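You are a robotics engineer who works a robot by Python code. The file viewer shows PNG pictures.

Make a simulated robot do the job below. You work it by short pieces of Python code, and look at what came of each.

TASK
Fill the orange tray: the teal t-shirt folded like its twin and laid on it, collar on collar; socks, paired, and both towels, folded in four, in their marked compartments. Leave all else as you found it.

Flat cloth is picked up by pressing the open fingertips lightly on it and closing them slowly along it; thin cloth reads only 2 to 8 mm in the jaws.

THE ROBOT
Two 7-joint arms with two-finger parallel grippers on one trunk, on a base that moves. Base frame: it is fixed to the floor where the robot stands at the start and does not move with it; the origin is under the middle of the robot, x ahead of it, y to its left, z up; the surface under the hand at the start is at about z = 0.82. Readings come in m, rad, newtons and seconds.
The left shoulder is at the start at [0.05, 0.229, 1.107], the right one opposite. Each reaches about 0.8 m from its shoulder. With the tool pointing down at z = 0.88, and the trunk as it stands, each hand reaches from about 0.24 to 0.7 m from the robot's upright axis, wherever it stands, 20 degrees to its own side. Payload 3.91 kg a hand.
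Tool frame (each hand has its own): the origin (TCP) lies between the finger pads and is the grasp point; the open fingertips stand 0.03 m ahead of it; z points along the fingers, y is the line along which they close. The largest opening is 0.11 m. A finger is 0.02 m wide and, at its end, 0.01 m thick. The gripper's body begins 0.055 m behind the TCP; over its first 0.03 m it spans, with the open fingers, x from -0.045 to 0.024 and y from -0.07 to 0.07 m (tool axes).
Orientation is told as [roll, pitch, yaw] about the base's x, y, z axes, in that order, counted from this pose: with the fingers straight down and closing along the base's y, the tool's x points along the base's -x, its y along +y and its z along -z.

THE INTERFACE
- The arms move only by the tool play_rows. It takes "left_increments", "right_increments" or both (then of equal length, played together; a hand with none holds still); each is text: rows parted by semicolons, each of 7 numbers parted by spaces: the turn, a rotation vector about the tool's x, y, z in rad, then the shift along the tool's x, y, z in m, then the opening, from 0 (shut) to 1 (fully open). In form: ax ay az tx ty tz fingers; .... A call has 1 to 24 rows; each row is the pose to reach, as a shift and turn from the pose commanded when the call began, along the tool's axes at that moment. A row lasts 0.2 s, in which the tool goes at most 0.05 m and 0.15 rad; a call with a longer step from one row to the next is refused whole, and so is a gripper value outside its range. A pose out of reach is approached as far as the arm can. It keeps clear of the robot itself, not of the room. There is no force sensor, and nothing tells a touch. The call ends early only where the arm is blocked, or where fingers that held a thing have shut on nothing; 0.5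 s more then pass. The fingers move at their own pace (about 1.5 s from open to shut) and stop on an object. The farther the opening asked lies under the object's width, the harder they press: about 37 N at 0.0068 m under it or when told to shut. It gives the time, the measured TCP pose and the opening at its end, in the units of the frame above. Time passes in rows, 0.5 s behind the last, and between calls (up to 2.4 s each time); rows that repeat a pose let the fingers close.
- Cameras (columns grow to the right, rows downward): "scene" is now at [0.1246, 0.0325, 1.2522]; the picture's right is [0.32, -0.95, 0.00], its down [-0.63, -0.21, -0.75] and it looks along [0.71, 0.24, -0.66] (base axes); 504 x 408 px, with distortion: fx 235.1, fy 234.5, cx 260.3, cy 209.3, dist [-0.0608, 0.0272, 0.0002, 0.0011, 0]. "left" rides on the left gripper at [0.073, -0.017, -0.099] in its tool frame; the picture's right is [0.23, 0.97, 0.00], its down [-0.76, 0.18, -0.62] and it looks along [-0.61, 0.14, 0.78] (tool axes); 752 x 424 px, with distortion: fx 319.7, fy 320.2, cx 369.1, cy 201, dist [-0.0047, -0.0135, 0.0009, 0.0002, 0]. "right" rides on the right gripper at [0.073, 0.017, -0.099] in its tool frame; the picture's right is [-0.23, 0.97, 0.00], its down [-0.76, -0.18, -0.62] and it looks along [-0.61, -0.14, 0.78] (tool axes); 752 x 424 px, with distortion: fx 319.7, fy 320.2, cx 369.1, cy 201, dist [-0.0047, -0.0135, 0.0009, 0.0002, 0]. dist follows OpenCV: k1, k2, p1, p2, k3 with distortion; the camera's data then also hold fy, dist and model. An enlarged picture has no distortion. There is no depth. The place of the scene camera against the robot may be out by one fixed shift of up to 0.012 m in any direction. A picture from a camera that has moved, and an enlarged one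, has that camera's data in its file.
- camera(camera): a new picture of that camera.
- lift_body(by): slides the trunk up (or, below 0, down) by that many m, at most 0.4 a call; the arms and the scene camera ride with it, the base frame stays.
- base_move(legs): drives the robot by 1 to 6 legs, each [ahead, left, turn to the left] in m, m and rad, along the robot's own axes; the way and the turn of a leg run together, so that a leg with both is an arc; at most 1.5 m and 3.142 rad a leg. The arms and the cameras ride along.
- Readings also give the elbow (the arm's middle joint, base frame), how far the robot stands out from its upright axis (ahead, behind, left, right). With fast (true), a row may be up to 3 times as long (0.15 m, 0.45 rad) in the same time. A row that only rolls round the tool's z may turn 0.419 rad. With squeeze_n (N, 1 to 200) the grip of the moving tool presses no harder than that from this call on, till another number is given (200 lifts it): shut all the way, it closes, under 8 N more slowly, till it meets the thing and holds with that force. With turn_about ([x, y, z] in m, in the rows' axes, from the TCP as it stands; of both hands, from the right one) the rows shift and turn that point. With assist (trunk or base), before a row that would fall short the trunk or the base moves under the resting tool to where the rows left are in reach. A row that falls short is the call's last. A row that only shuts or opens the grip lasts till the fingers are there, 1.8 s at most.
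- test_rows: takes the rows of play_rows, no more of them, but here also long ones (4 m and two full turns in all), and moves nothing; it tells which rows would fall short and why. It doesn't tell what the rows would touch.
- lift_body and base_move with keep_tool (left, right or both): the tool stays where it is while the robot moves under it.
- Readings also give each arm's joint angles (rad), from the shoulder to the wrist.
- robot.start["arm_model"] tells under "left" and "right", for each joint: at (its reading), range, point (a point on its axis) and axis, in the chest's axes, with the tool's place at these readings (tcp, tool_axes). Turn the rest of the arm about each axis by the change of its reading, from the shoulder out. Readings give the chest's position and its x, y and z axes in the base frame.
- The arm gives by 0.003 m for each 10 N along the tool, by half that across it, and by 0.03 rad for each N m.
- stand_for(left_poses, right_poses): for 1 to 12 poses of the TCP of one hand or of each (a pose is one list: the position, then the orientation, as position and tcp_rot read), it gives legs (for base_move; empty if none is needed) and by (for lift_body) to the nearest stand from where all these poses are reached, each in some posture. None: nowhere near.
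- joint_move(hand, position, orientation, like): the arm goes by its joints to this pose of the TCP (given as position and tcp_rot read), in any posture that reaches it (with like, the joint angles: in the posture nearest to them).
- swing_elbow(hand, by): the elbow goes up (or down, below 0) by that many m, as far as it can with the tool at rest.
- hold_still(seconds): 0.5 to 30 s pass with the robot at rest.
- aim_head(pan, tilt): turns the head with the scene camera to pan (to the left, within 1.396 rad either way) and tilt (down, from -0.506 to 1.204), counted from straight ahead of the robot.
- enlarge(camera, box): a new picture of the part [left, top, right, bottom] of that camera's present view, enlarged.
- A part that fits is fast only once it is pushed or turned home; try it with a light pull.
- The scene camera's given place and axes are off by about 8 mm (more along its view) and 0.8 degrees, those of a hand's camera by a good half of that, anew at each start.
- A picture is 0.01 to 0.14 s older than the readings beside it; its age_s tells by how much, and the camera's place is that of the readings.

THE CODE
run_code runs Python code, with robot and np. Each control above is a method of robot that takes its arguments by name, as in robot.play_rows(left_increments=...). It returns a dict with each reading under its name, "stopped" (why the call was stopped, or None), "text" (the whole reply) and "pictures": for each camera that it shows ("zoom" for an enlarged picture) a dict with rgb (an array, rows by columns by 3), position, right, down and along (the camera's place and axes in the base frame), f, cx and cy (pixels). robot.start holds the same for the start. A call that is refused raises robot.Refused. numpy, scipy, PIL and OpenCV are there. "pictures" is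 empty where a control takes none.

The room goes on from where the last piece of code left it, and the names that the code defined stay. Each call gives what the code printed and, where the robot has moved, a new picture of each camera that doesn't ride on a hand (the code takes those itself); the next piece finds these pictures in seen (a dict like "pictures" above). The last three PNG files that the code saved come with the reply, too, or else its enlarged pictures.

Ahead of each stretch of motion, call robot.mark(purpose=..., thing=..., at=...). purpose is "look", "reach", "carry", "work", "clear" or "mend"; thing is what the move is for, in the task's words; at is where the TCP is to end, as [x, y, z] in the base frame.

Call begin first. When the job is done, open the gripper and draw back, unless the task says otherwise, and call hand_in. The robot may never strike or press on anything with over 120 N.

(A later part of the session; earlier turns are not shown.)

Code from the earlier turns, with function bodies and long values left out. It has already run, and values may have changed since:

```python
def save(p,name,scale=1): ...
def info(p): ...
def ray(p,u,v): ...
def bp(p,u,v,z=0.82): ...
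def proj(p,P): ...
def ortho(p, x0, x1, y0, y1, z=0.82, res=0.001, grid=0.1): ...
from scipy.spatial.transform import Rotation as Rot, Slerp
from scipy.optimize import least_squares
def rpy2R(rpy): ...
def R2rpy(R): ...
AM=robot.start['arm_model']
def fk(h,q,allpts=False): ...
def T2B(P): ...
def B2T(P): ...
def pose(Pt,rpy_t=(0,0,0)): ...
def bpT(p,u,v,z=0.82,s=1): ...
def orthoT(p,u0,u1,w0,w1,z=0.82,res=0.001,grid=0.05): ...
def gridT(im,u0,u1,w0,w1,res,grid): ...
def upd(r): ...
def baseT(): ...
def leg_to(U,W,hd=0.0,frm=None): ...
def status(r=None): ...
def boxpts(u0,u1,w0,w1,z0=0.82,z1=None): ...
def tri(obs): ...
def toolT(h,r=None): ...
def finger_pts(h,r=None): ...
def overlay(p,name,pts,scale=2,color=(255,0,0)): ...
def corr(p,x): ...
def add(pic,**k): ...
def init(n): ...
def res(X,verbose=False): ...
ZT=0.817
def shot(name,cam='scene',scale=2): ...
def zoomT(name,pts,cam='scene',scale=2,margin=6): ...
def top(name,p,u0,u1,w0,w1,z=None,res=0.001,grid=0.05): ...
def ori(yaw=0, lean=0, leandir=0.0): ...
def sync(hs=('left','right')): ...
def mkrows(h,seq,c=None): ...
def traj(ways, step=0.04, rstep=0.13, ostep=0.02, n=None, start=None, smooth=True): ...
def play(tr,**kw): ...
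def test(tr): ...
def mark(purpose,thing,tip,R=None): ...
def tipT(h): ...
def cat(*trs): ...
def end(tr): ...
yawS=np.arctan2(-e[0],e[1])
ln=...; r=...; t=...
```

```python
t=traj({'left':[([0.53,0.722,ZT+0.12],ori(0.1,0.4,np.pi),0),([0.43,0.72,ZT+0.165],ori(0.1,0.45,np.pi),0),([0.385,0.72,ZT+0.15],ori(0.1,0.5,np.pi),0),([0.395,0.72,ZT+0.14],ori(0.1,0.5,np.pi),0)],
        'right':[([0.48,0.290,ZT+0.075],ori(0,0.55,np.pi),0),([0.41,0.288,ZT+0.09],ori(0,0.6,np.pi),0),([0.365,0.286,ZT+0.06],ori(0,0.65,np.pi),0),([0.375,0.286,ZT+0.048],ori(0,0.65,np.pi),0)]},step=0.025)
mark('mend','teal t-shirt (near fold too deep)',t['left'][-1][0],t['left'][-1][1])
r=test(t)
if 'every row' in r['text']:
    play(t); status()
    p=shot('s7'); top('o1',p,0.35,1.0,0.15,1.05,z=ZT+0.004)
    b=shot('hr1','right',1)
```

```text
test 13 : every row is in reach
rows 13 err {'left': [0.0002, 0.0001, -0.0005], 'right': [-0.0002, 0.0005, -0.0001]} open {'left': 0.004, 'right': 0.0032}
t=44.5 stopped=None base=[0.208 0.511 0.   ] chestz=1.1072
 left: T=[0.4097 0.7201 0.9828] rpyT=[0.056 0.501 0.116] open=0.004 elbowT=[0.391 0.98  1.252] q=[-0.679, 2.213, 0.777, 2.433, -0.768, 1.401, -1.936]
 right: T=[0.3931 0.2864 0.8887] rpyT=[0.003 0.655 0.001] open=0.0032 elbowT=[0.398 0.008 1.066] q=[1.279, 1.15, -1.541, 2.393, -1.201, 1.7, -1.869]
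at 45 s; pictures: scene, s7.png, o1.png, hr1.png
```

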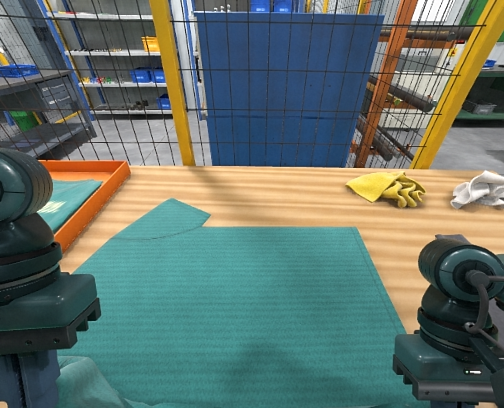

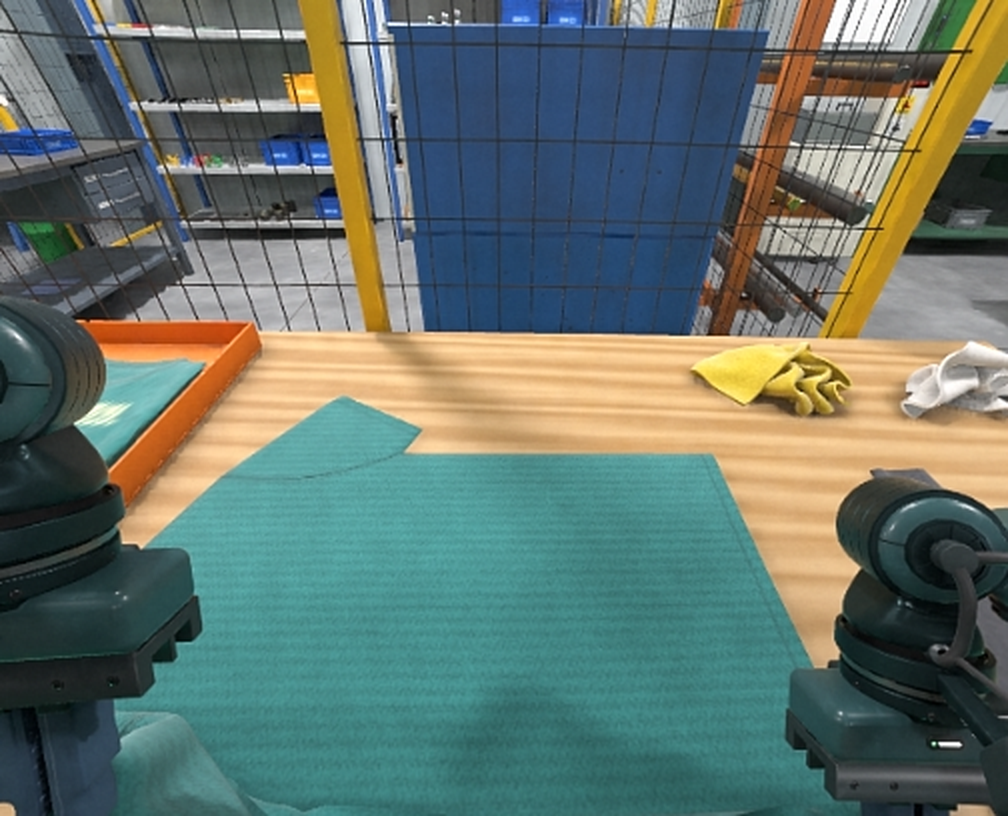

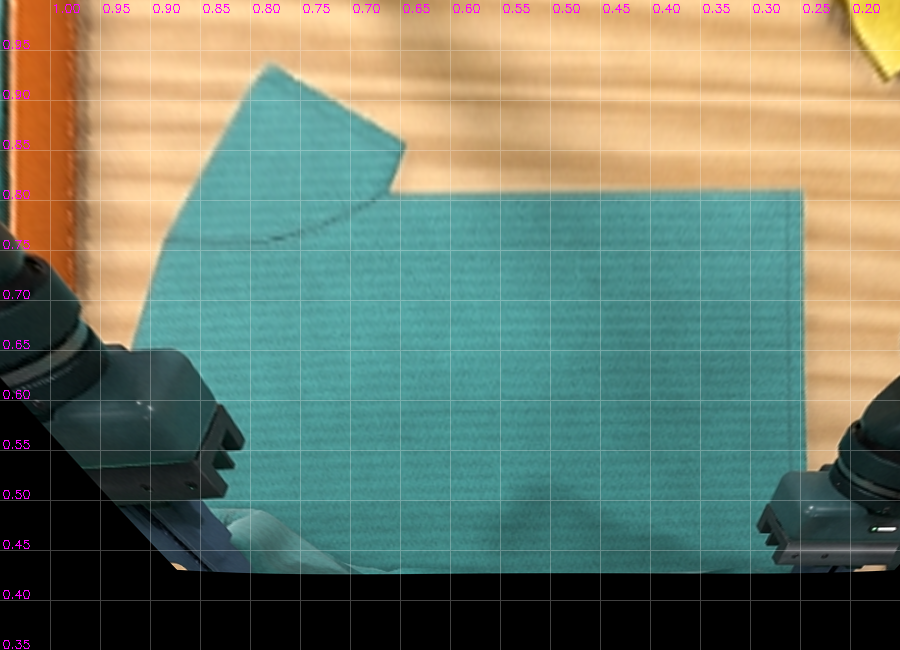

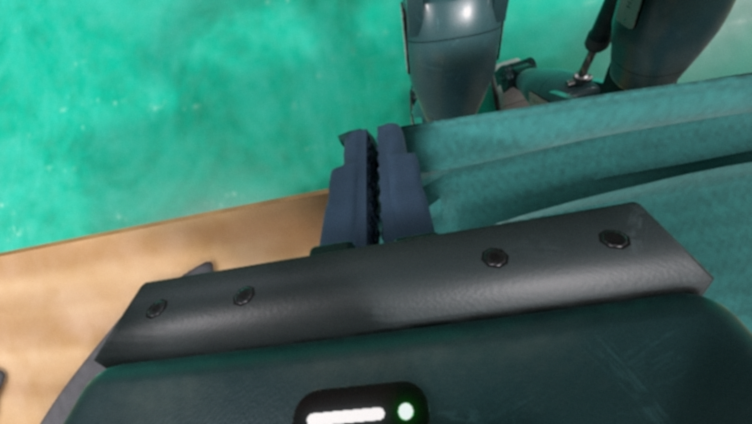

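```python
t=traj({'left':[([0.45,0.72,ZT+0.125],ori(0.1,0.5,np.pi),0),([0.52,0.722,ZT+0.075],ori(0.0,0.5,np.pi),0),([0.565,0.724,ZT+0.028],ori(-0.05,0.5,np.pi),0)],
        'right':[([0.415,0.285,ZT+0.046],ori(0,0.72,np.pi),0),([0.455,0.283,ZT+0.034],ori(0,0.8,np.pi),0),([0.478,0.282,ZT+0.022],ori(0,0.85,np.pi),0)]},step=0.022)
mark('work','teal t-shirt (fold the near side over)',t['left'][-1][0],t['left'][-1][1])
r=test(t)
if 'every row' in r['text']:
    play(t); upd(robot.aim_head(pan=0.1,tilt=0.78)); status()
    p=shot('s7'); top('o1',p,0.35,1.0,0.15,1.05,z=ZT+0.006)
    b=shot('hr1','right',1)
```

```text
test 10 : every row is in reach
rows 10 err {'left': [0.0006, -0.0006, -0.0004], 'right': [-0.0002, 0.0006, 0.0006]} open {'left': 0.004, 'right': 0.0032}
t=48.3 stopped=None base=[0.208 0.511 0.   ] chestz=1.1063
 left: T=[0.5797 0.7236 0.8711] rpyT=[-0.028  0.502 -0.055] open=0.004 elbowT=[0.498 0.913 1.195] q=[-1.164, 2.51, 0.777, 1.752, -0.899, 1.346, -2.443]
 right: T=[0.5005 0.2824 0.8595] rpyT=[-0.     0.848 -0.002] open=0.0032 elbowT=[0.458 0.052 1.045] q=[1.276, 0.899, -1.583, 1.829, -1.114, 1.876, -2.136]
at 48 s; pictures: scene, s7.png, o1.png, hr1.png
```

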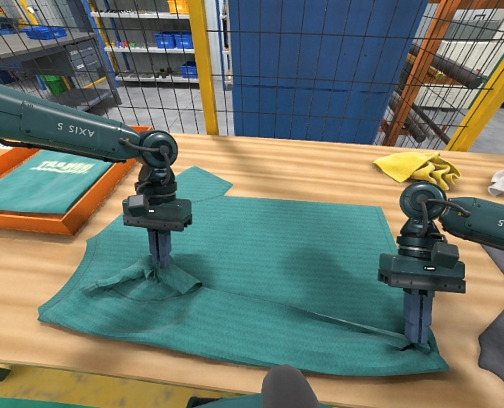

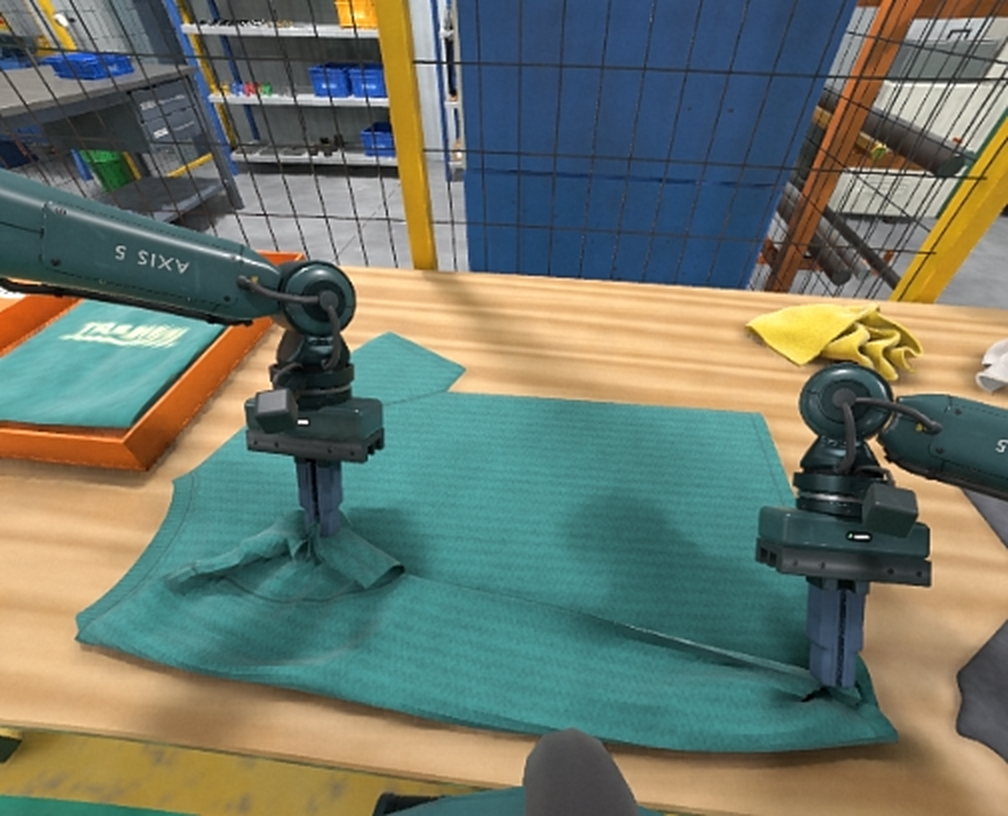

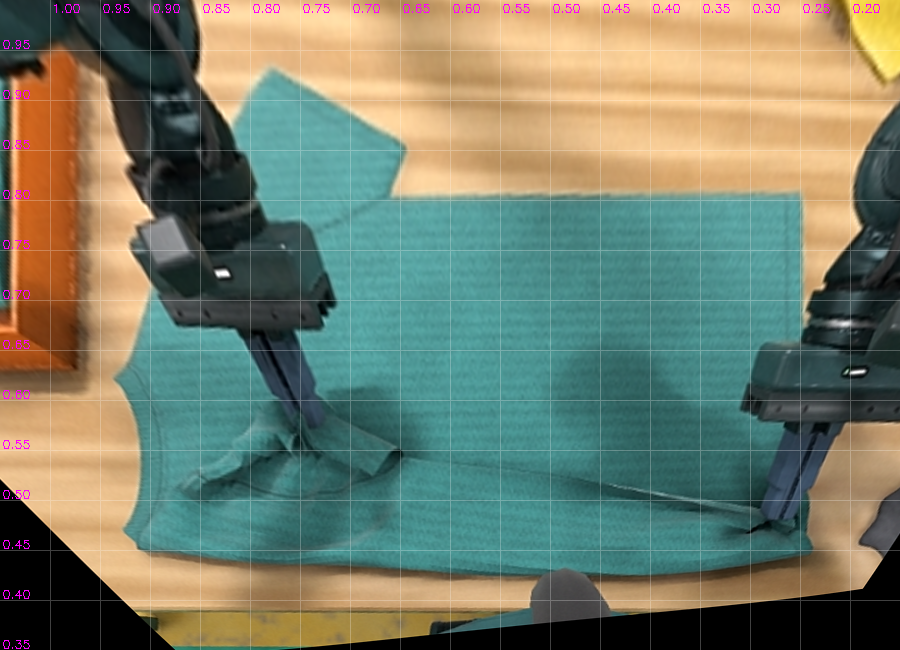

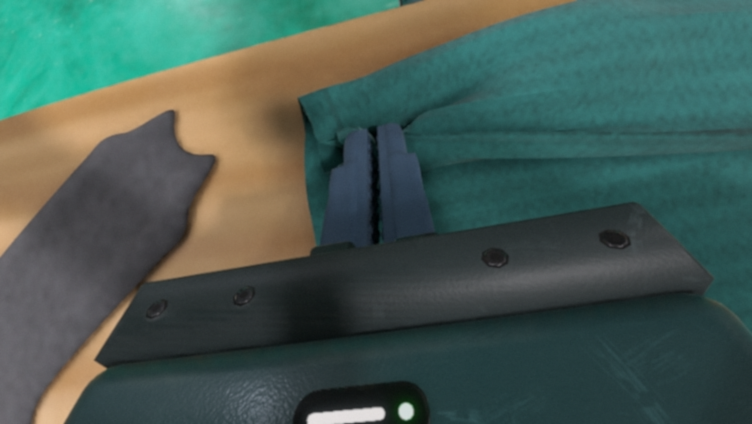

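```python
t=traj({'left':[([0.572,0.728,0.837],ori(-0.05,0.45,np.pi),0.0),([0.578,0.732,0.835],ori(-0.05,0.4,np.pi),0.035),([0.635,0.74,0.832],ori(-0.05,0.1,np.pi),0.04),([0.64,0.745,0.88],ori(0,0.0,np.pi),0.04),([0.60,0.76,0.95],ori(0,0.0,np.pi),0.04)],
        'right':[([0.48,0.282,0.835],ori(0,0.85,np.pi),0.0),([0.484,0.282,0.834],ori(0,0.85,np.pi),0.035),([0.545,0.278,0.832],ori(0,0.6,np.pi),0.04),([0.56,0.275,0.88],ori(0,0.35,np.pi),0.04),([0.56,0.25,0.95],ori(0,0.1,np.pi),0.04)]},step=[0.01,0.01,0.012,0.025,0.04],ostep=0.012)
mark('clear','teal t-shirt (near flap)',t['left'][-1][0],t['left'][-1][1])
r=test(t)
if 'every row' in r['text']:
    play(t); status()
    z=zoomT('z15',boxpts(0.40,0.8,0.22,0.96,ZT)); top('o1',z,0.35,1.0,0.15,1.05,z=ZT+0.006)
    b=shot('hr1','right',1)
```

```text
test 13 : every row is in reach
rows 13 err {'left': [0.0001, -0.0003, -0.0004], 'right': [0.0002, -0.0003, 0.0004]} open {'left': 0.0396, 'right': 0.0396}
t=51.4 stopped=None base=[0.208 0.511 0.   ] chestz=1.1064
 left: T=[0.6001 0.7596 0.9796] rpyT=[ 0.002 -0.002 -0.   ] open=0.0396 elbowT=[0.402 0.968 1.259] q=[-0.695, 2.276, 0.712, 2.054, -1.145, 1.243, -2.264]
 right: T=[0.5631 0.2499 0.9803] rpyT=[-0.004  0.098  0.001] open=0.0396 elbowT=[0.409 0.011 1.112] q=[1.583, 1.127, -1.363, 2.128, -1.365, 1.806, -2.11]
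at 51 s; pictures: scene, z15.png, o1.png, hr1.png
```

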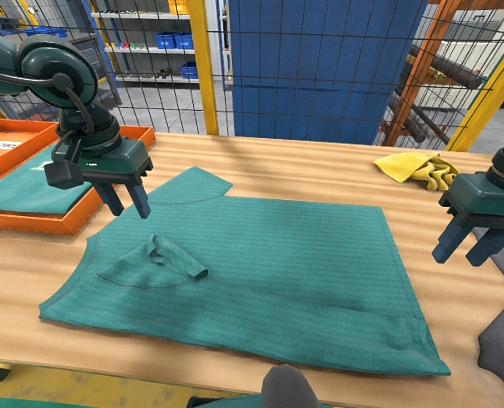

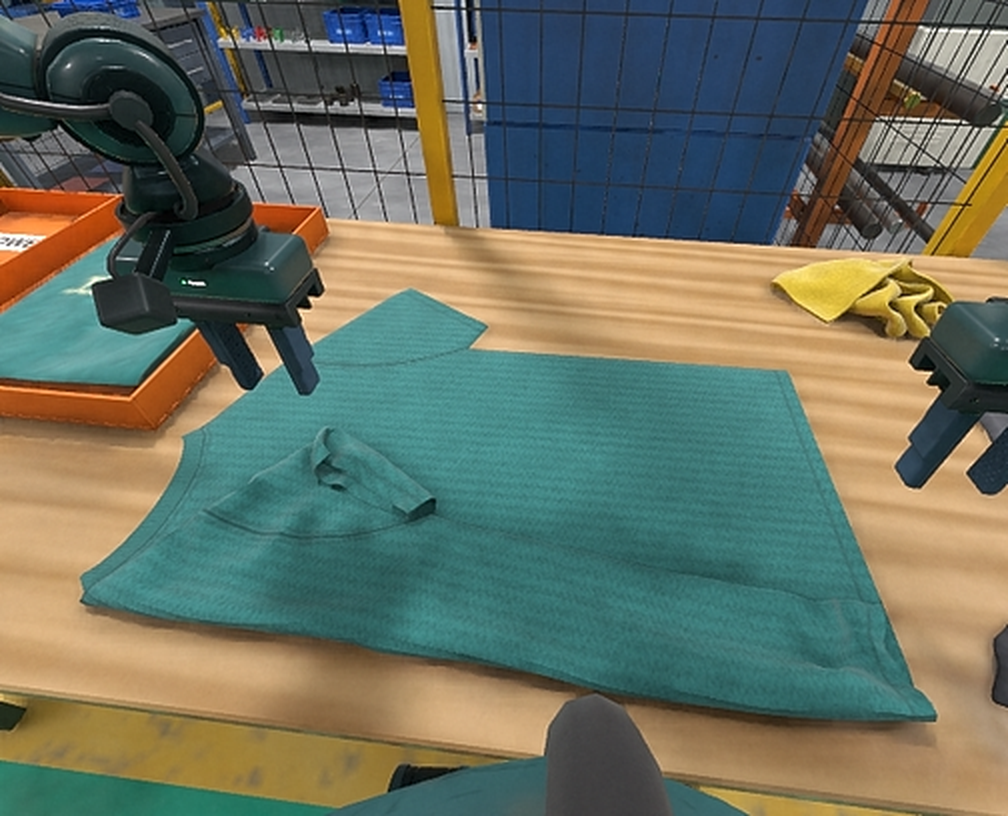

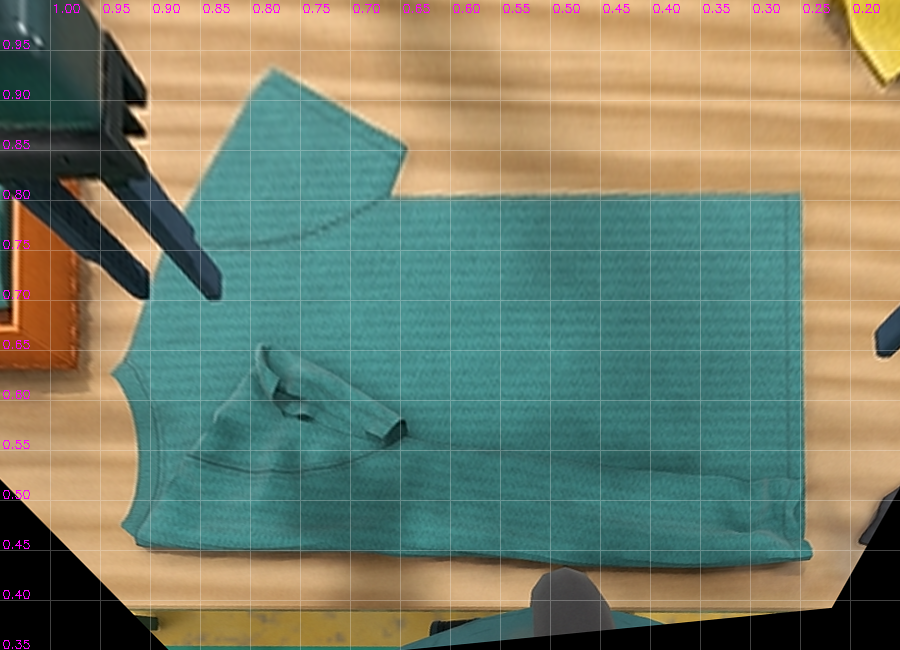

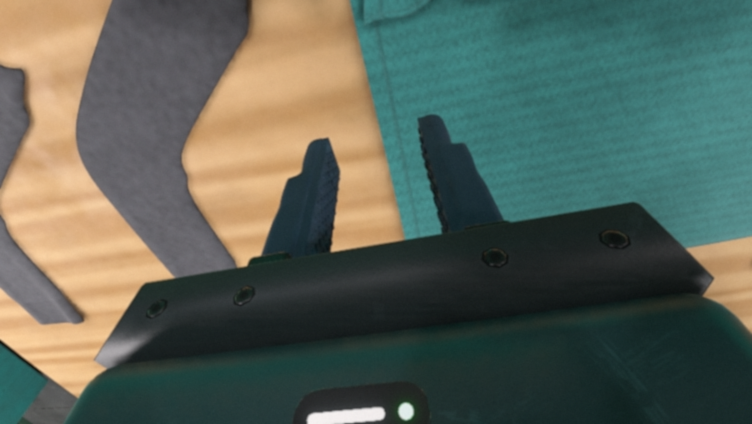

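```python
z=zoomT('z16',boxpts(0.42,0.58,0.23,0.42,ZT))
z=zoomT('z17',boxpts(0.44,0.68,0.62,0.95,ZT))
```

```text
at 51 s; pictures: z16.png, z17.png
```

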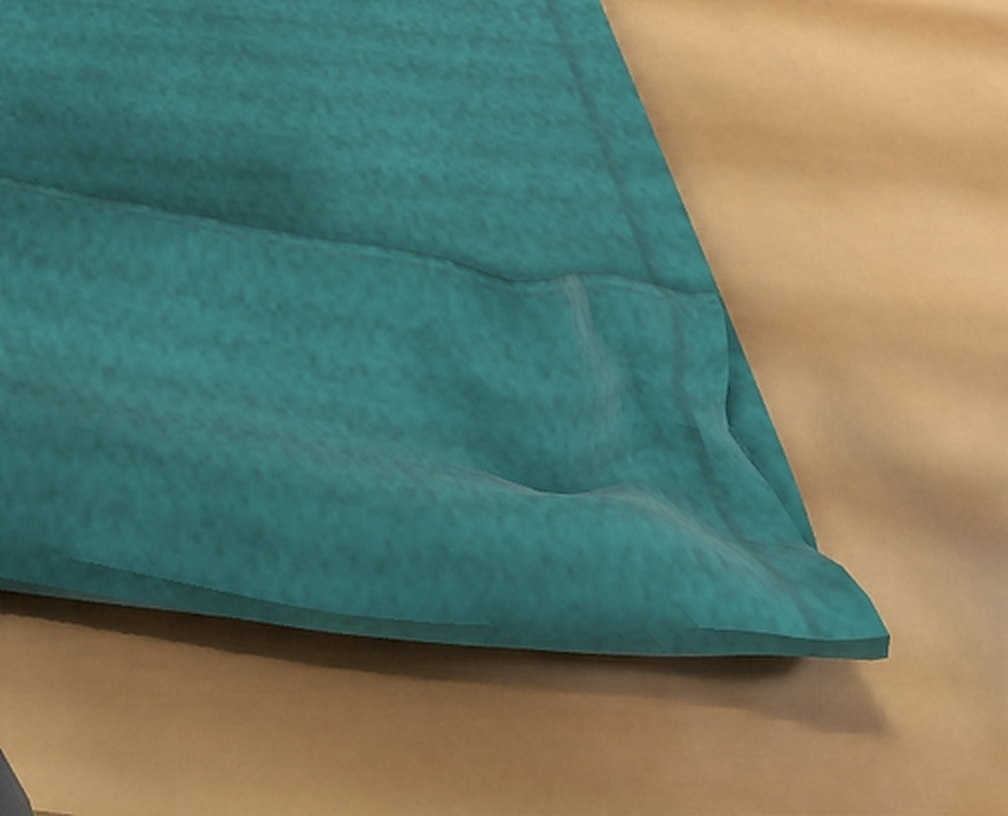

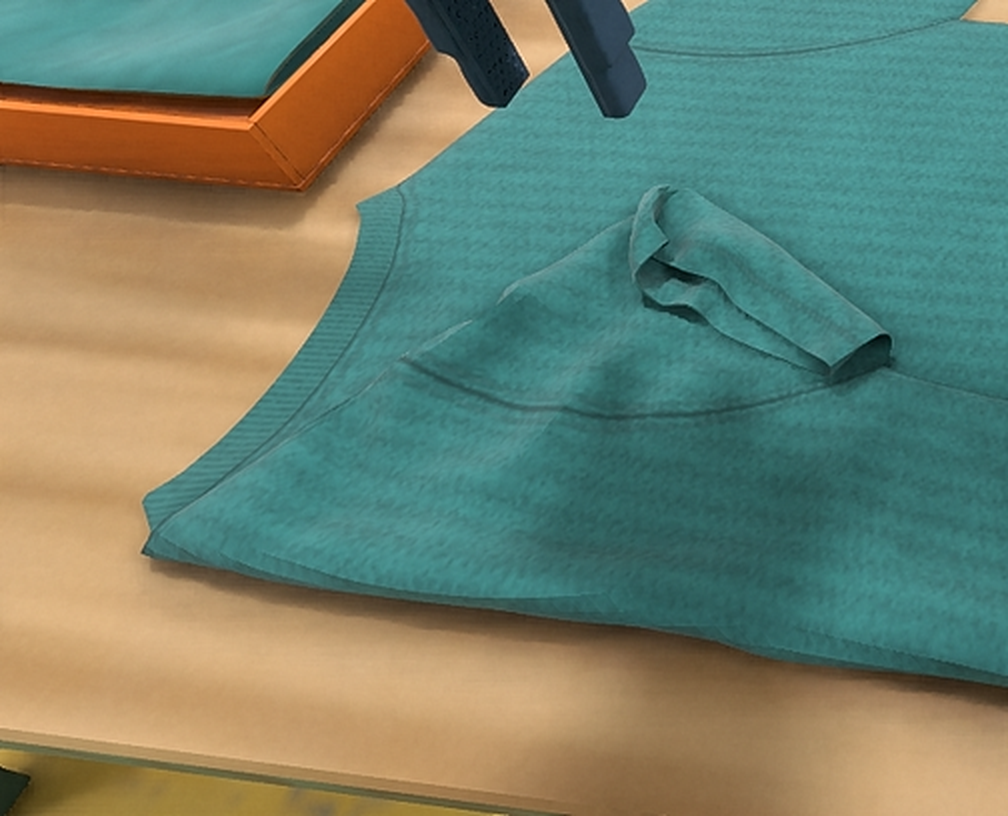

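```python
RL=ori(0,0.3,np.pi); RR=ori(0,0.3,np.pi)
t=traj({'left':[([0.52,0.81,0.87],RL,0.07),([0.505,0.815,0.840],RL,0.07),([0.505,0.815,0.8275],RL,0.07)],
        'right':[([0.51,0.32,0.87],RR,0.08),([0.495,0.335,0.840],RR,0.08),([0.495,0.335,0.8245],RR,0.08)]},step=[0.04,0.02,0.006])
t2=traj({'left':[([0.42,0.815,0.8275],RL,0.07)],'right':[([0.45,0.335,0.8245],RR,0.08)]},start=end(t))
mark('mend','teal t-shirt (near fold too deep)',t['left'][-1][0],RL)
r=test(cat(t,t2))
if 'every row' in r['text']:
    play(t); status()
```

```text
test 11 : every row is in reach
rows 8 err {'left': [0.0, -0.0003, 0.0014], 'right': [0.0003, 0.0001, 0.0009]} open {'left': 0.0698, 'right': 0.0796}
t=53.5 stopped=None base=[0.208 0.511 0.   ] chestz=1.1073
 left: T=[0.5138 0.8148 0.8576] rpyT=[-0.003  0.297 -0.001] open=0.0698 elbowT=[0.396 1.001 1.201] q=[-0.881, 2.115, 0.48, 2.135, -1.264, 1.194, -2.358]
 right: T=[0.504  0.3351 0.8541] rpyT=[0.002 0.295 0.003] open=0.0796 elbowT=[0.46  0.052 1.058] q=[1.332, 0.902, -1.564, 2.192, -1.511, 1.59, -1.85]
at 54 s; pictures: scene
```

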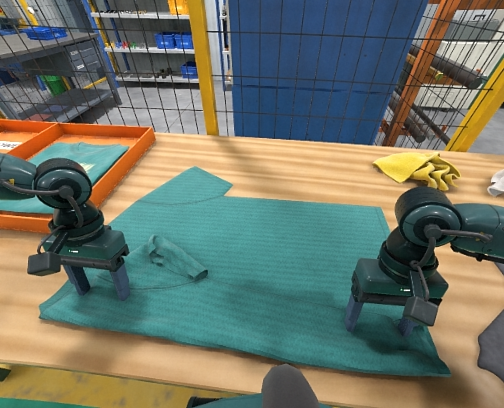

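```python
t=traj({'left':[([0.472,0.815,0.8282],RL,0.07)],'right':[([0.467,0.335,0.8248],RR,0.08)]},step=0.008)
play(t); status()
z=zoomT('z15',boxpts(0.40,0.8,0.22,0.96,ZT)); top('o1',z,0.35,1.0,0.15,1.05,z=ZT+0.006)
```

```text
rows 5 err {'left': [0.0011, -0.0005, 0.001], 'right': [0.0015, 0.0002, 0.0013]} open {'left': 0.0698, 'right': 0.0796}
t=54.9 stopped=None base=[0.208 0.511 0.   ] chestz=1.1077
 left: T=[0.4817 0.8147 0.8579] rpyT=[-0.005  0.291 -0.001] open=0.0698 elbowT=[0.372 1.016 1.191] q=[-0.82, 2.019, 0.431, 2.255, -1.347, 1.222, -2.292]
 right: T=[0.4771 0.3351 0.8548] rpyT=[0.004 0.293 0.001] open=0.0796 elbowT=[0.453 0.046 1.057] q=[1.316, 0.934, -1.569, 2.292, -1.531, 1.578, -1.782]
at 55 s; pictures: scene, z15.png, o1.png
```

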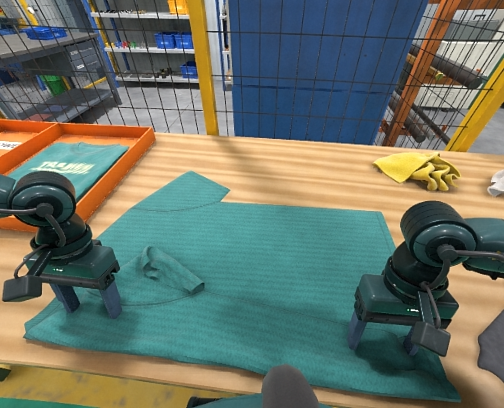

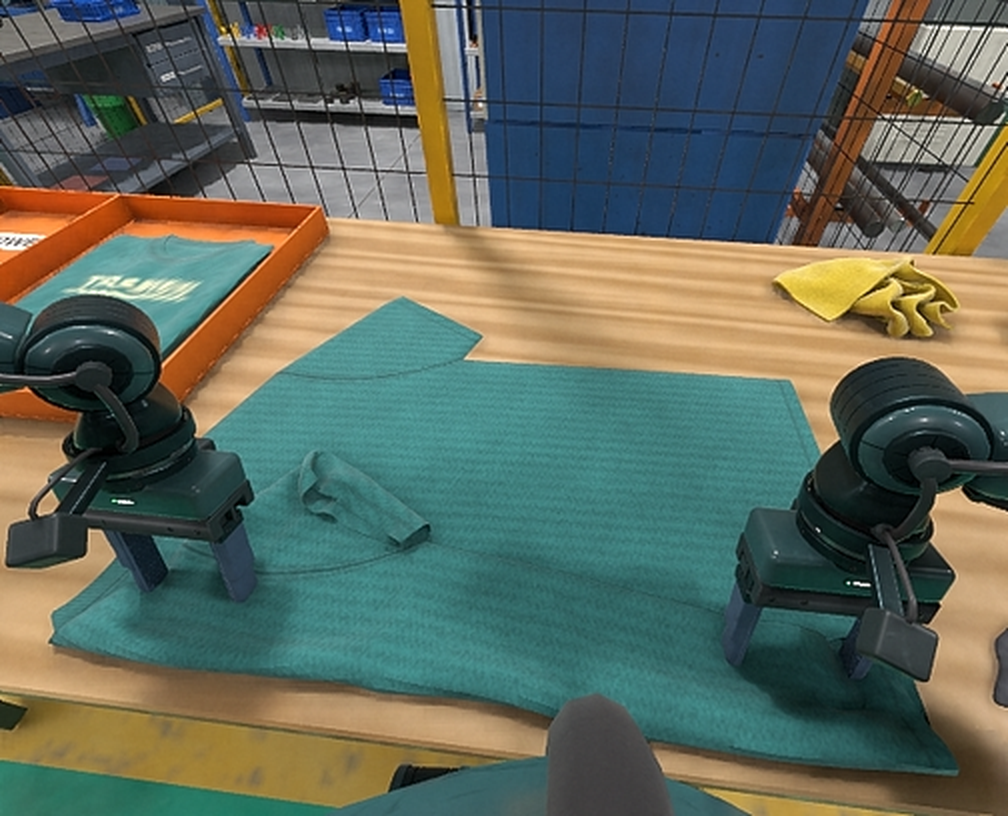

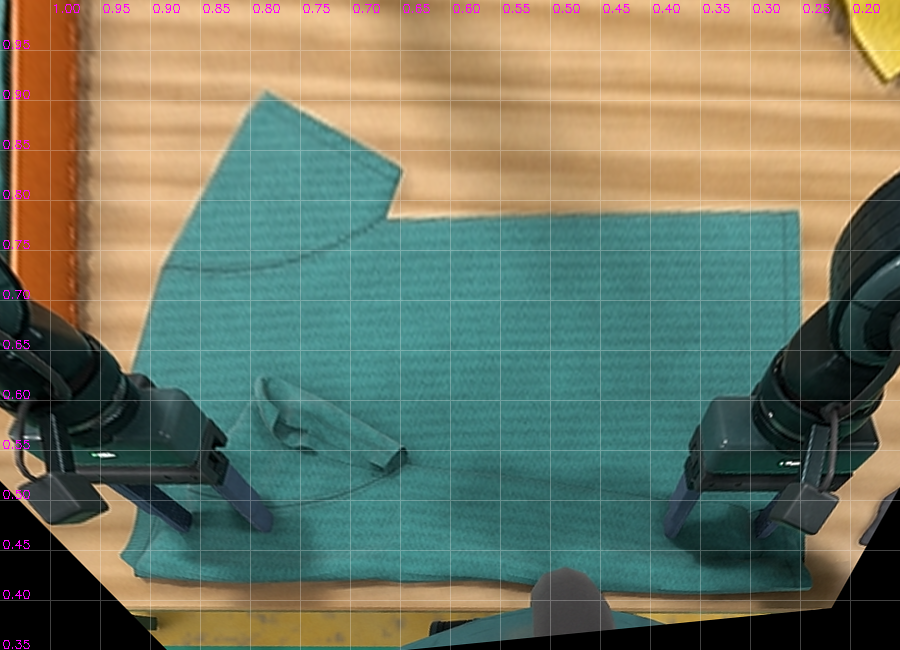

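```python
RP=ori(1.35,0.6,1.45)
t=traj({'right':[([0.475,0.34,0.87],RR,0.06),([0.62,0.55,0.91],ori(0.7,0.3,1.4),0.02),([0.70,0.775,0.87],RP,0.0),([0.70,0.79,0.840],RP,0.0),([0.70,0.79,0.824],RP,0.0)]},step=[0.03,0.045,0.045,0.02,0.007])
mark('mend','teal t-shirt (pin the body)',t['right'][-1][0],RP)
r=test(t)
if 'every row' in r['text']:
    play(t); status()
```

```text
test 19 : right hand would fall short: row 13, 14, 15, 16, 17, 18, 19 (row 13: joint 7 at its end (1 is at the shoulder); short by 0.008 m and 0.017 rad; another posture of the arm reaches the last pose; with assist the robot looks for a place from which the rows are in reach)
at 55 s; pictures: scene
```

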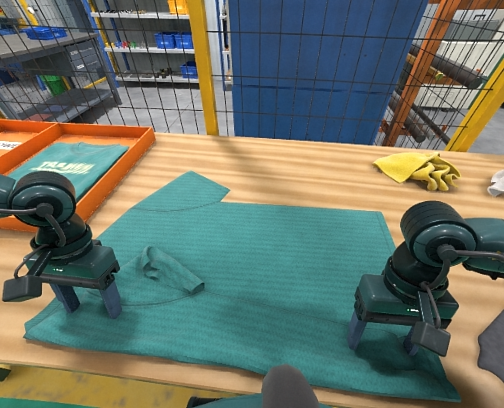

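```python
RP=ori(-1.2,0.6,1.35)
t=traj({'right':[([0.475,0.34,0.87],RR,0.06),([0.62,0.55,0.91],ori(-0.6,0.3,1.4),0.02),([0.70,0.775,0.87],RP,0.0),([0.70,0.79,0.840],RP,0.0),([0.70,0.79,0.825],RP,0.0)]},step=[0.03,0.045,0.045,0.02,0.007])
mark('mend','teal t-shirt (pin the body)',t['right'][-1][0],RP)
r=test(t)
if 'every row' in r['text']:
    play(t); status()
```

```text
test 19 : every row is in reach
rows 19 err {'right': [0.0003, 0.0007, 0.0031]} open {'right': 0.0}
t=59.0 stopped=None base=[0.208 0.511 0.   ] chestz=1.1078
 left: T=[0.4815 0.8146 0.858 ] rpyT=[-0.004  0.293 -0.001] open=0.0698 elbowT=[0.372 1.016 1.191] q=[-0.82, 2.019, 0.429, 2.253, -1.346, 1.222, -2.292]
 right: T=[0.6965 0.7742 0.8529] rpyT=[ 0.368  0.485 -1.106] open=0.0 elbowT=[0.532 0.405 1.03 ] q=[1.29, -0.339, -1.478, 0.812, -1.754, 0.935, -0.843]
at 59 s; pictures: scene
```

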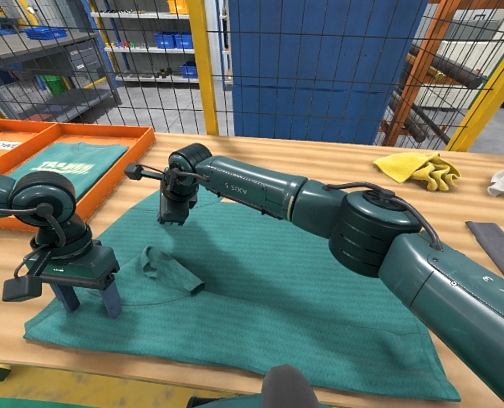

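```python
t=traj({'left':[([0.434,0.817,0.8286],RL,0.07)]},step=0.008)
mark('mend','teal t-shirt (slide the near flap outward)',t['left'][-1][0],RL)
play(t); status()
p=shot('s7'); top('o1',p,0.35,1.0,0.15,1.05,z=ZT+0.006)
```

```text
rows 5 err {'left': [0.0018, -0.0008, 0.0006]} open {'left': 0.0698}
t=60.4 stopped=None base=[0.208 0.511 0.   ] chestz=1.1077
 left: T=[0.4444 0.8164 0.8579] rpyT=[-0.005  0.29  -0.001] open=0.0698 elbowT=[0.337 1.032 1.174] q=[-0.71, 1.89, 0.326, 2.381, -1.443, 1.283, -2.236]
 right: T=[0.6963 0.774  0.8529] rpyT=[ 0.37   0.485 -1.106] open=0.0 elbowT=[0.533 0.404 1.03 ] q=[1.29, -0.339, -1.478, 0.813, -1.754, 0.935, -0.843]
at 61 s; pictures: scene, s7.png, o1.png
```

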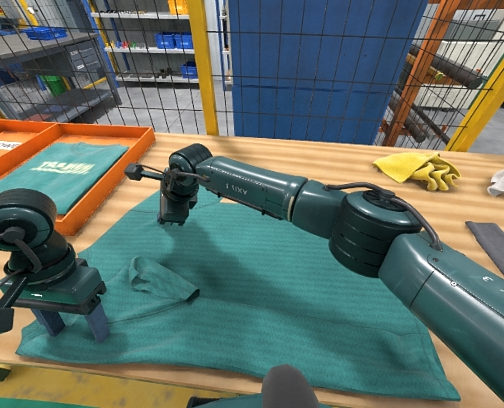

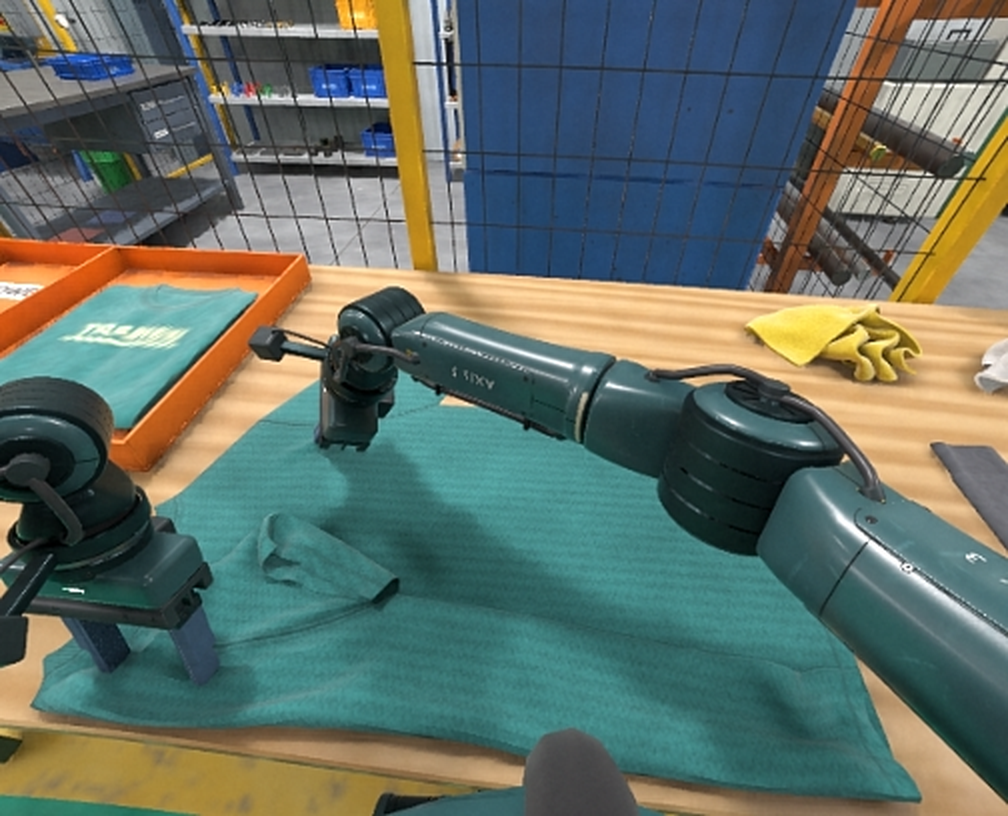

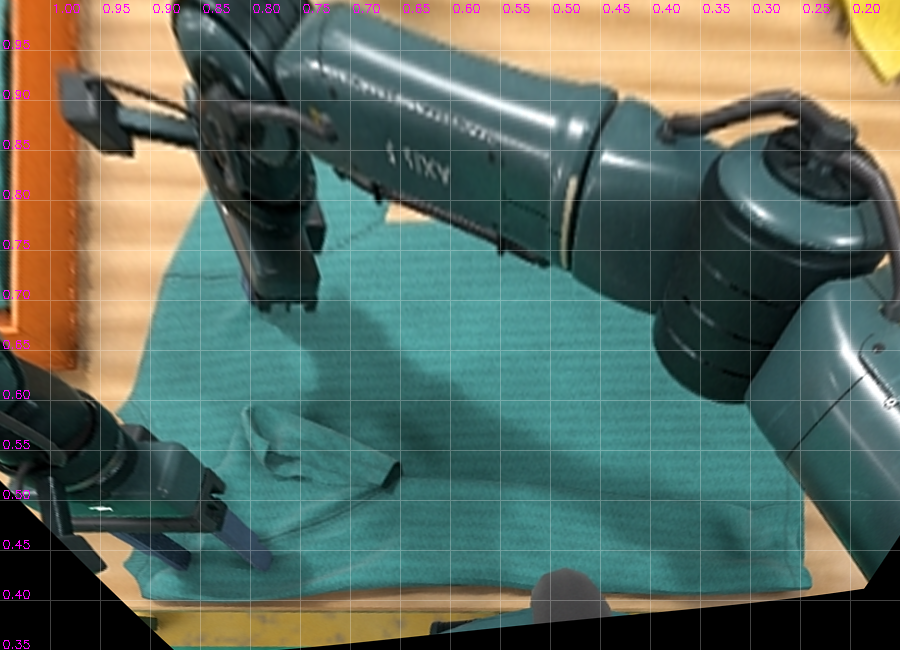

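```python
RL2=ori(0,0.4,np.pi)
t=traj({'left':[([0.402,0.82,0.8296],RL2,0.07)]},step=0.008)
t2=traj({'left':[([0.405,0.82,0.86],RL2,0.08),([0.46,0.70,0.86],RL2,0.11),([0.470,0.675,0.842],RL2,0.11),([0.470,0.675,0.8292],RL2,0.11)],
         'right':[([0.70,0.79,0.845],RP,0.0),([0.69,0.70,0.855],RP,0.0),([0.69,0.68,0.840],RP,0.0),([0.69,0.68,0.8255],RP,0.0)]},step=[0.03,0.04,0.02,0.007],start=end(t))
r=test(t)
if 'every row' in r['text']:
    play(t)
    r=test(t2)
    if 'every row' in r['text']: play(t2)
    status()
    p=shot('s7'); top('o1',p,0.35,1.0,0.15,1.05,z=ZT+0.006)
```

```text
test 4 : every row is in reach
rows 4 err {'left': [0.0012, -0.0008, 0.0005]} open {'left': 0.0698}
test 9 : every row is in reach
rows 9 err {'left': [0.0002, -0.0007, 0.0006], 'right': [-0.0001, 0.0006, 0.002]} open {'left': 0.1094, 'right': 0.0}
t=64.0 stopped=None base=[0.208 0.511 0.   ] chestz=1.108
 left: T=[0.4818 0.6743 0.8575] rpyT=[0.    0.398 0.001] open=0.1094 elbowT=[0.497 0.902 1.22 ] q=[-1.08, 2.552, 0.721, 2.189, -1.058, 1.016, -2.012]
 right: T=[0.6861 0.6641 0.8523] rpyT=[ 0.367  0.485 -1.108] open=0.0 elbowT=[0.556 0.279 1.021] q=[1.285, 0.077, -1.504, 1.351, -1.806, 0.953, -0.689]
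at 64 s; pictures: scene, s7.png, o1.png
```

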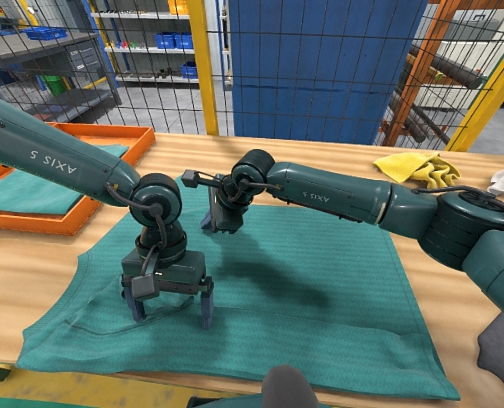

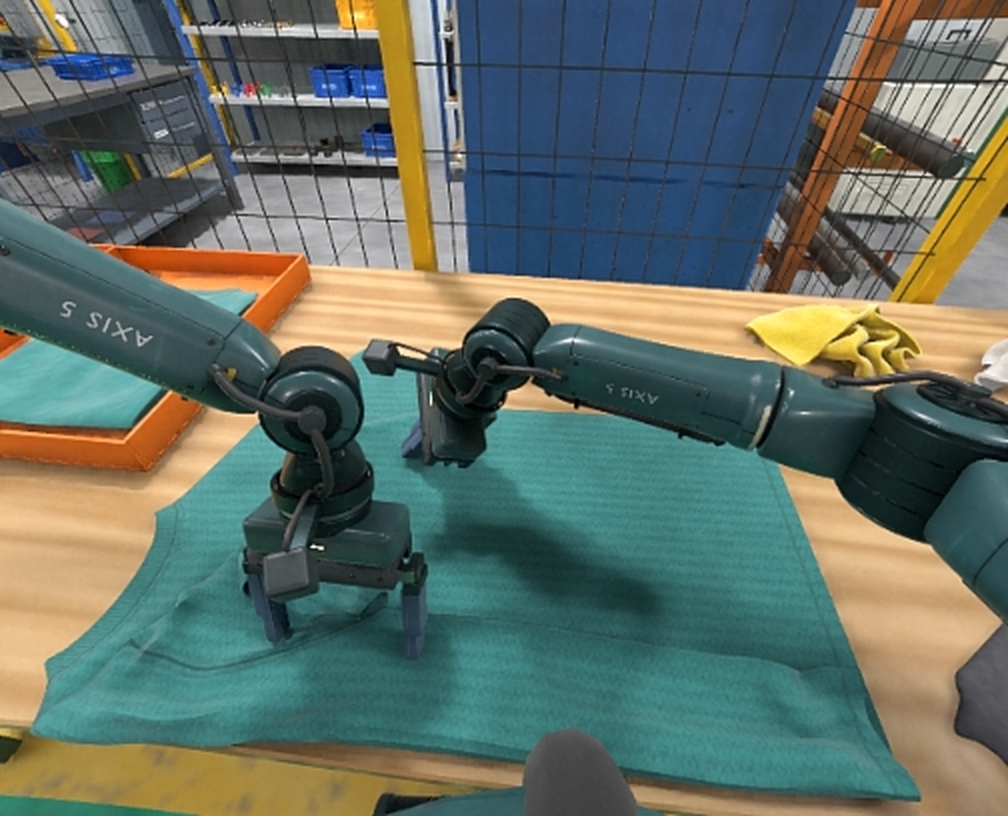

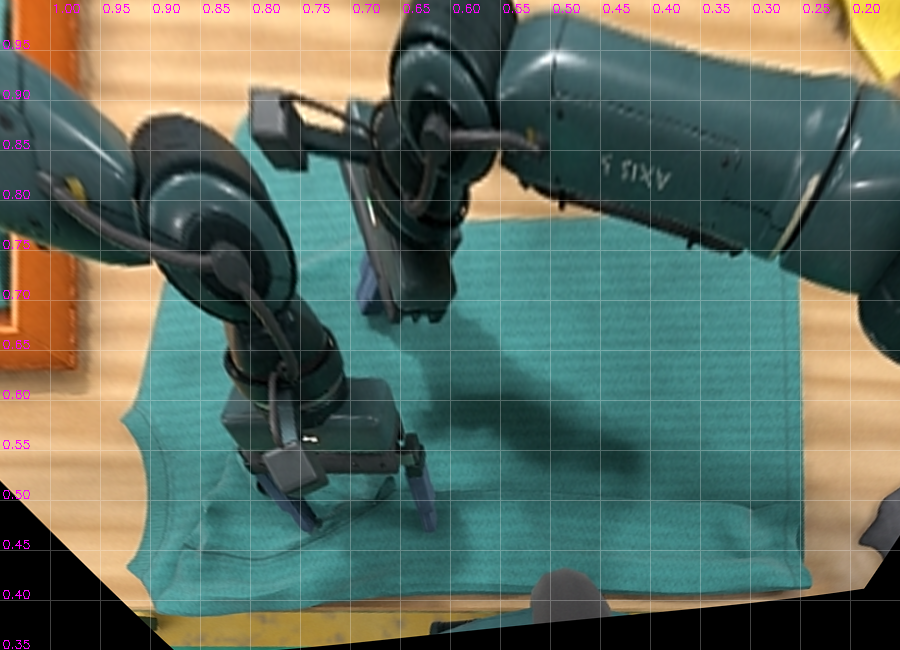

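```python
t=traj({'left':[([0.428,0.675,0.8292],RL2,0.11)]},step=0.008)
mark('mend','teal t-shirt (slide the near flap outward)',t['left'][-1][0],RL2)
r=test(t)
if 'every row' in r['text']:
    play(t)
    t2=traj({'left':[([0.43,0.675,0.86],RL2,0.11),([0.50,0.80,0.93],ori(0,0.2,np.pi),0.06),([0.56,0.88,0.98],ori(0,0.0,np.pi),0.05)],
         'right':[([0.69,0.675,0.86],RP,0.0),([0.72,0.45,0.93],ori(-1.45,0.25,1.35),0.03),([0.745,0.29,0.90],ori(-np.pi/2),0.045)]},step=[0.03,0.045,0.045])
    mark('reach','teal t-shirt (far side)',t2['right'][-1][0])
    r=test(t2)
    if 'every row' in r['text']: play(t2)
    status()
    z=zoomT('z15',boxpts(0.38,0.9,0.22,0.96,ZT)); top('o1',z,0.35,1.0,0.15,1.05,z=ZT+0.004)
```

```text
test 6 : every row is in reach
rows 6 err {'left': [0.0012, -0.0007, 0.0007]} open {'left': 0.1094}
test 12 : every row is in reach
rows 12 err {'left': [0.0008, -0.0, -0.0004], 'right': [0.0002, -0.0005, -0.0005]} open {'left': 0.0504, 'right': 0.0446}
t=68.5 stopped=None base=[0.208 0.511 0.   ] chestz=1.1072
 left: T=[0.5608 0.8801 1.0096] rpyT=[-0.002  0.    -0.002] open=0.0504 elbowT=[0.304 1.037 1.183] q=[-0.387, 1.827, 0.571, 2.063, -1.279, 1.604, -2.531]
 right: T=[0.7453 0.2895 0.9295] rpyT=[-0.002  0.002 -1.57 ] open=0.0446 elbowT=[0.511 0.102 1.103] q=[1.548, 0.686, -1.496, 1.424, -1.593, 1.628, -0.831]
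at 69 s; pictures: scene, z15.png, o1.png
```

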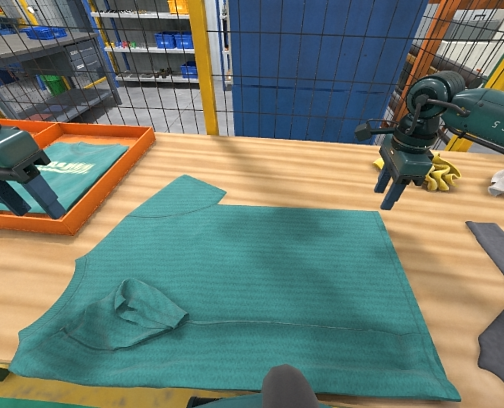

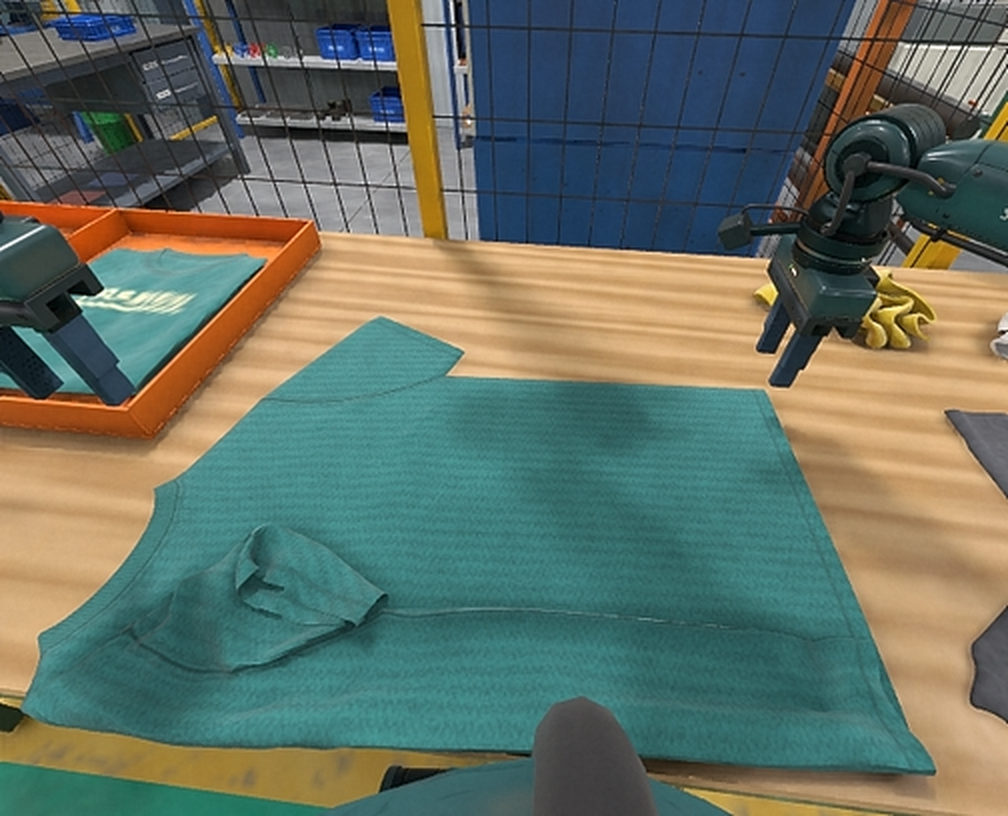

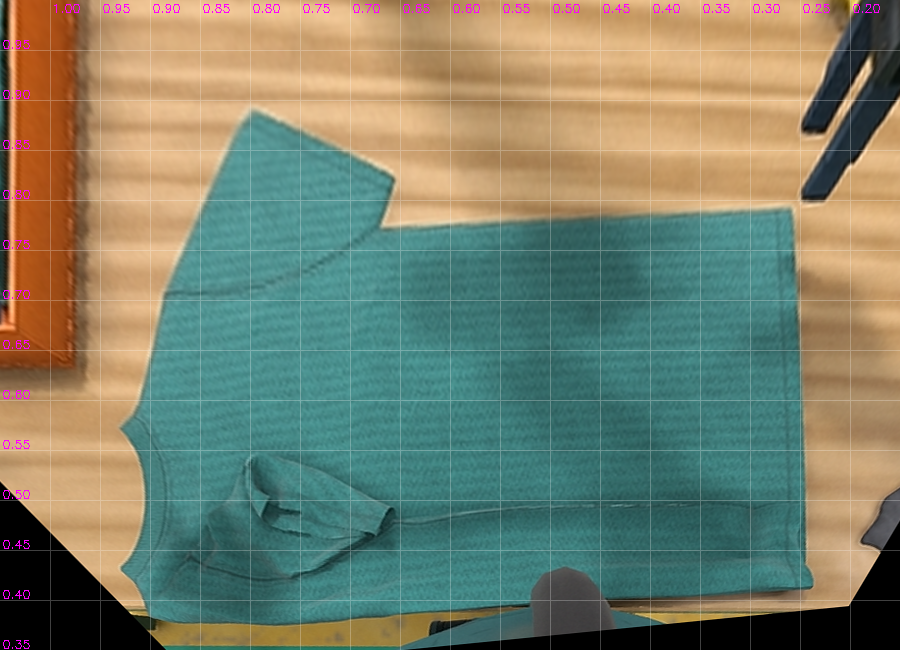

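```python
def ik(h,tip,R,base,chz,q0,w=0.02):
    # tip,R in table frame; base=(U,W,heading)
    Rb=Rot.from_euler('z',base[2]).as_matrix()
    P=Rb.T@(np.array(tip)-0.03*R[:,2]-[base[0],base[1],chz]); Rr=Rb.T@R
    lo,hi=np.array(AM[h]['range']).T
    def f(q):
        p,T=fk(h,q); return np.concatenate([(p-P)*10,Rot.from_matrix(T@Rr.T).as_rotvec()*2,w*(q-q0)])
    s=least_squares(f,np.clip(q0,lo+0.031,hi-0.031),bounds=(lo+0.03,hi-0.03))
    return s.x,np.linalg.norm(s.fun[:3])/10,np.linalg.norm(s.fun[3:6])/2
QN=np.array([1.5,0.7,-1.5,1.5,-1.5,1.6,-0.9])
print(fk('left',QN)[0],fk('right',QN)[0])
RS=ori(-0.45,0.15,np.pi-0.45)
t=traj({'left':[([0.47,0.76,0.885],RS,0.055),([0.452,0.738,0.845],RS,0.055),([0.458,0.735,0.8305],RS,0.055),([0.545,0.690,0.8300],RS,0.055),([0.575,0.69,0.87],RS,0.05),([0.59,0.78,0.96],ori(0),0.036)]},step=[0.045,0.03,0.01,0.015,0.03,0.045])
mark('work','teal t-shirt (smooth the near cuff)',[0.545,0.69,0.83],RS)
r=test(t)
if 'every row' in r['text']:
    play(t); status()
    z=zoomT('z15',boxpts(0.38,0.9,0.22,0.96,ZT)); top('o1',z,0.35,1.0,0.15,1.05,z=ZT+0.004)
```

```text
[ 0.50514613  0.19713454 -0.19949461] [ 0.50495318 -0.19711045 -0.19953505]
test 22 : every row is in reach
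rows 22 err {'left': [0.0007, -0.0004, -0.0004]} open {'left': 0.0356}
t=73.4 stopped=None base=[0.208 0.511 0.   ] chestz=1.1068
 left: T=[0.5907 0.7797 0.9896] rpyT=[-0.005 -0.001 -0.001] open=0.0356 elbowT=[0.383 0.991 1.24 ] q=[-0.684, 2.161, 0.756, 2.077, -1.182, 1.339, -2.288]
 right: T=[0.7453 0.2899 0.9295] rpyT=[-0.002  0.002 -1.57 ] open=0.0446 elbowT=[0.511 0.102 1.103] q=[1.55, 0.684, -1.496, 1.424, -1.593, 1.63, -0.831]
at 73 s; pictures: scene, z15.png, o1.png
```

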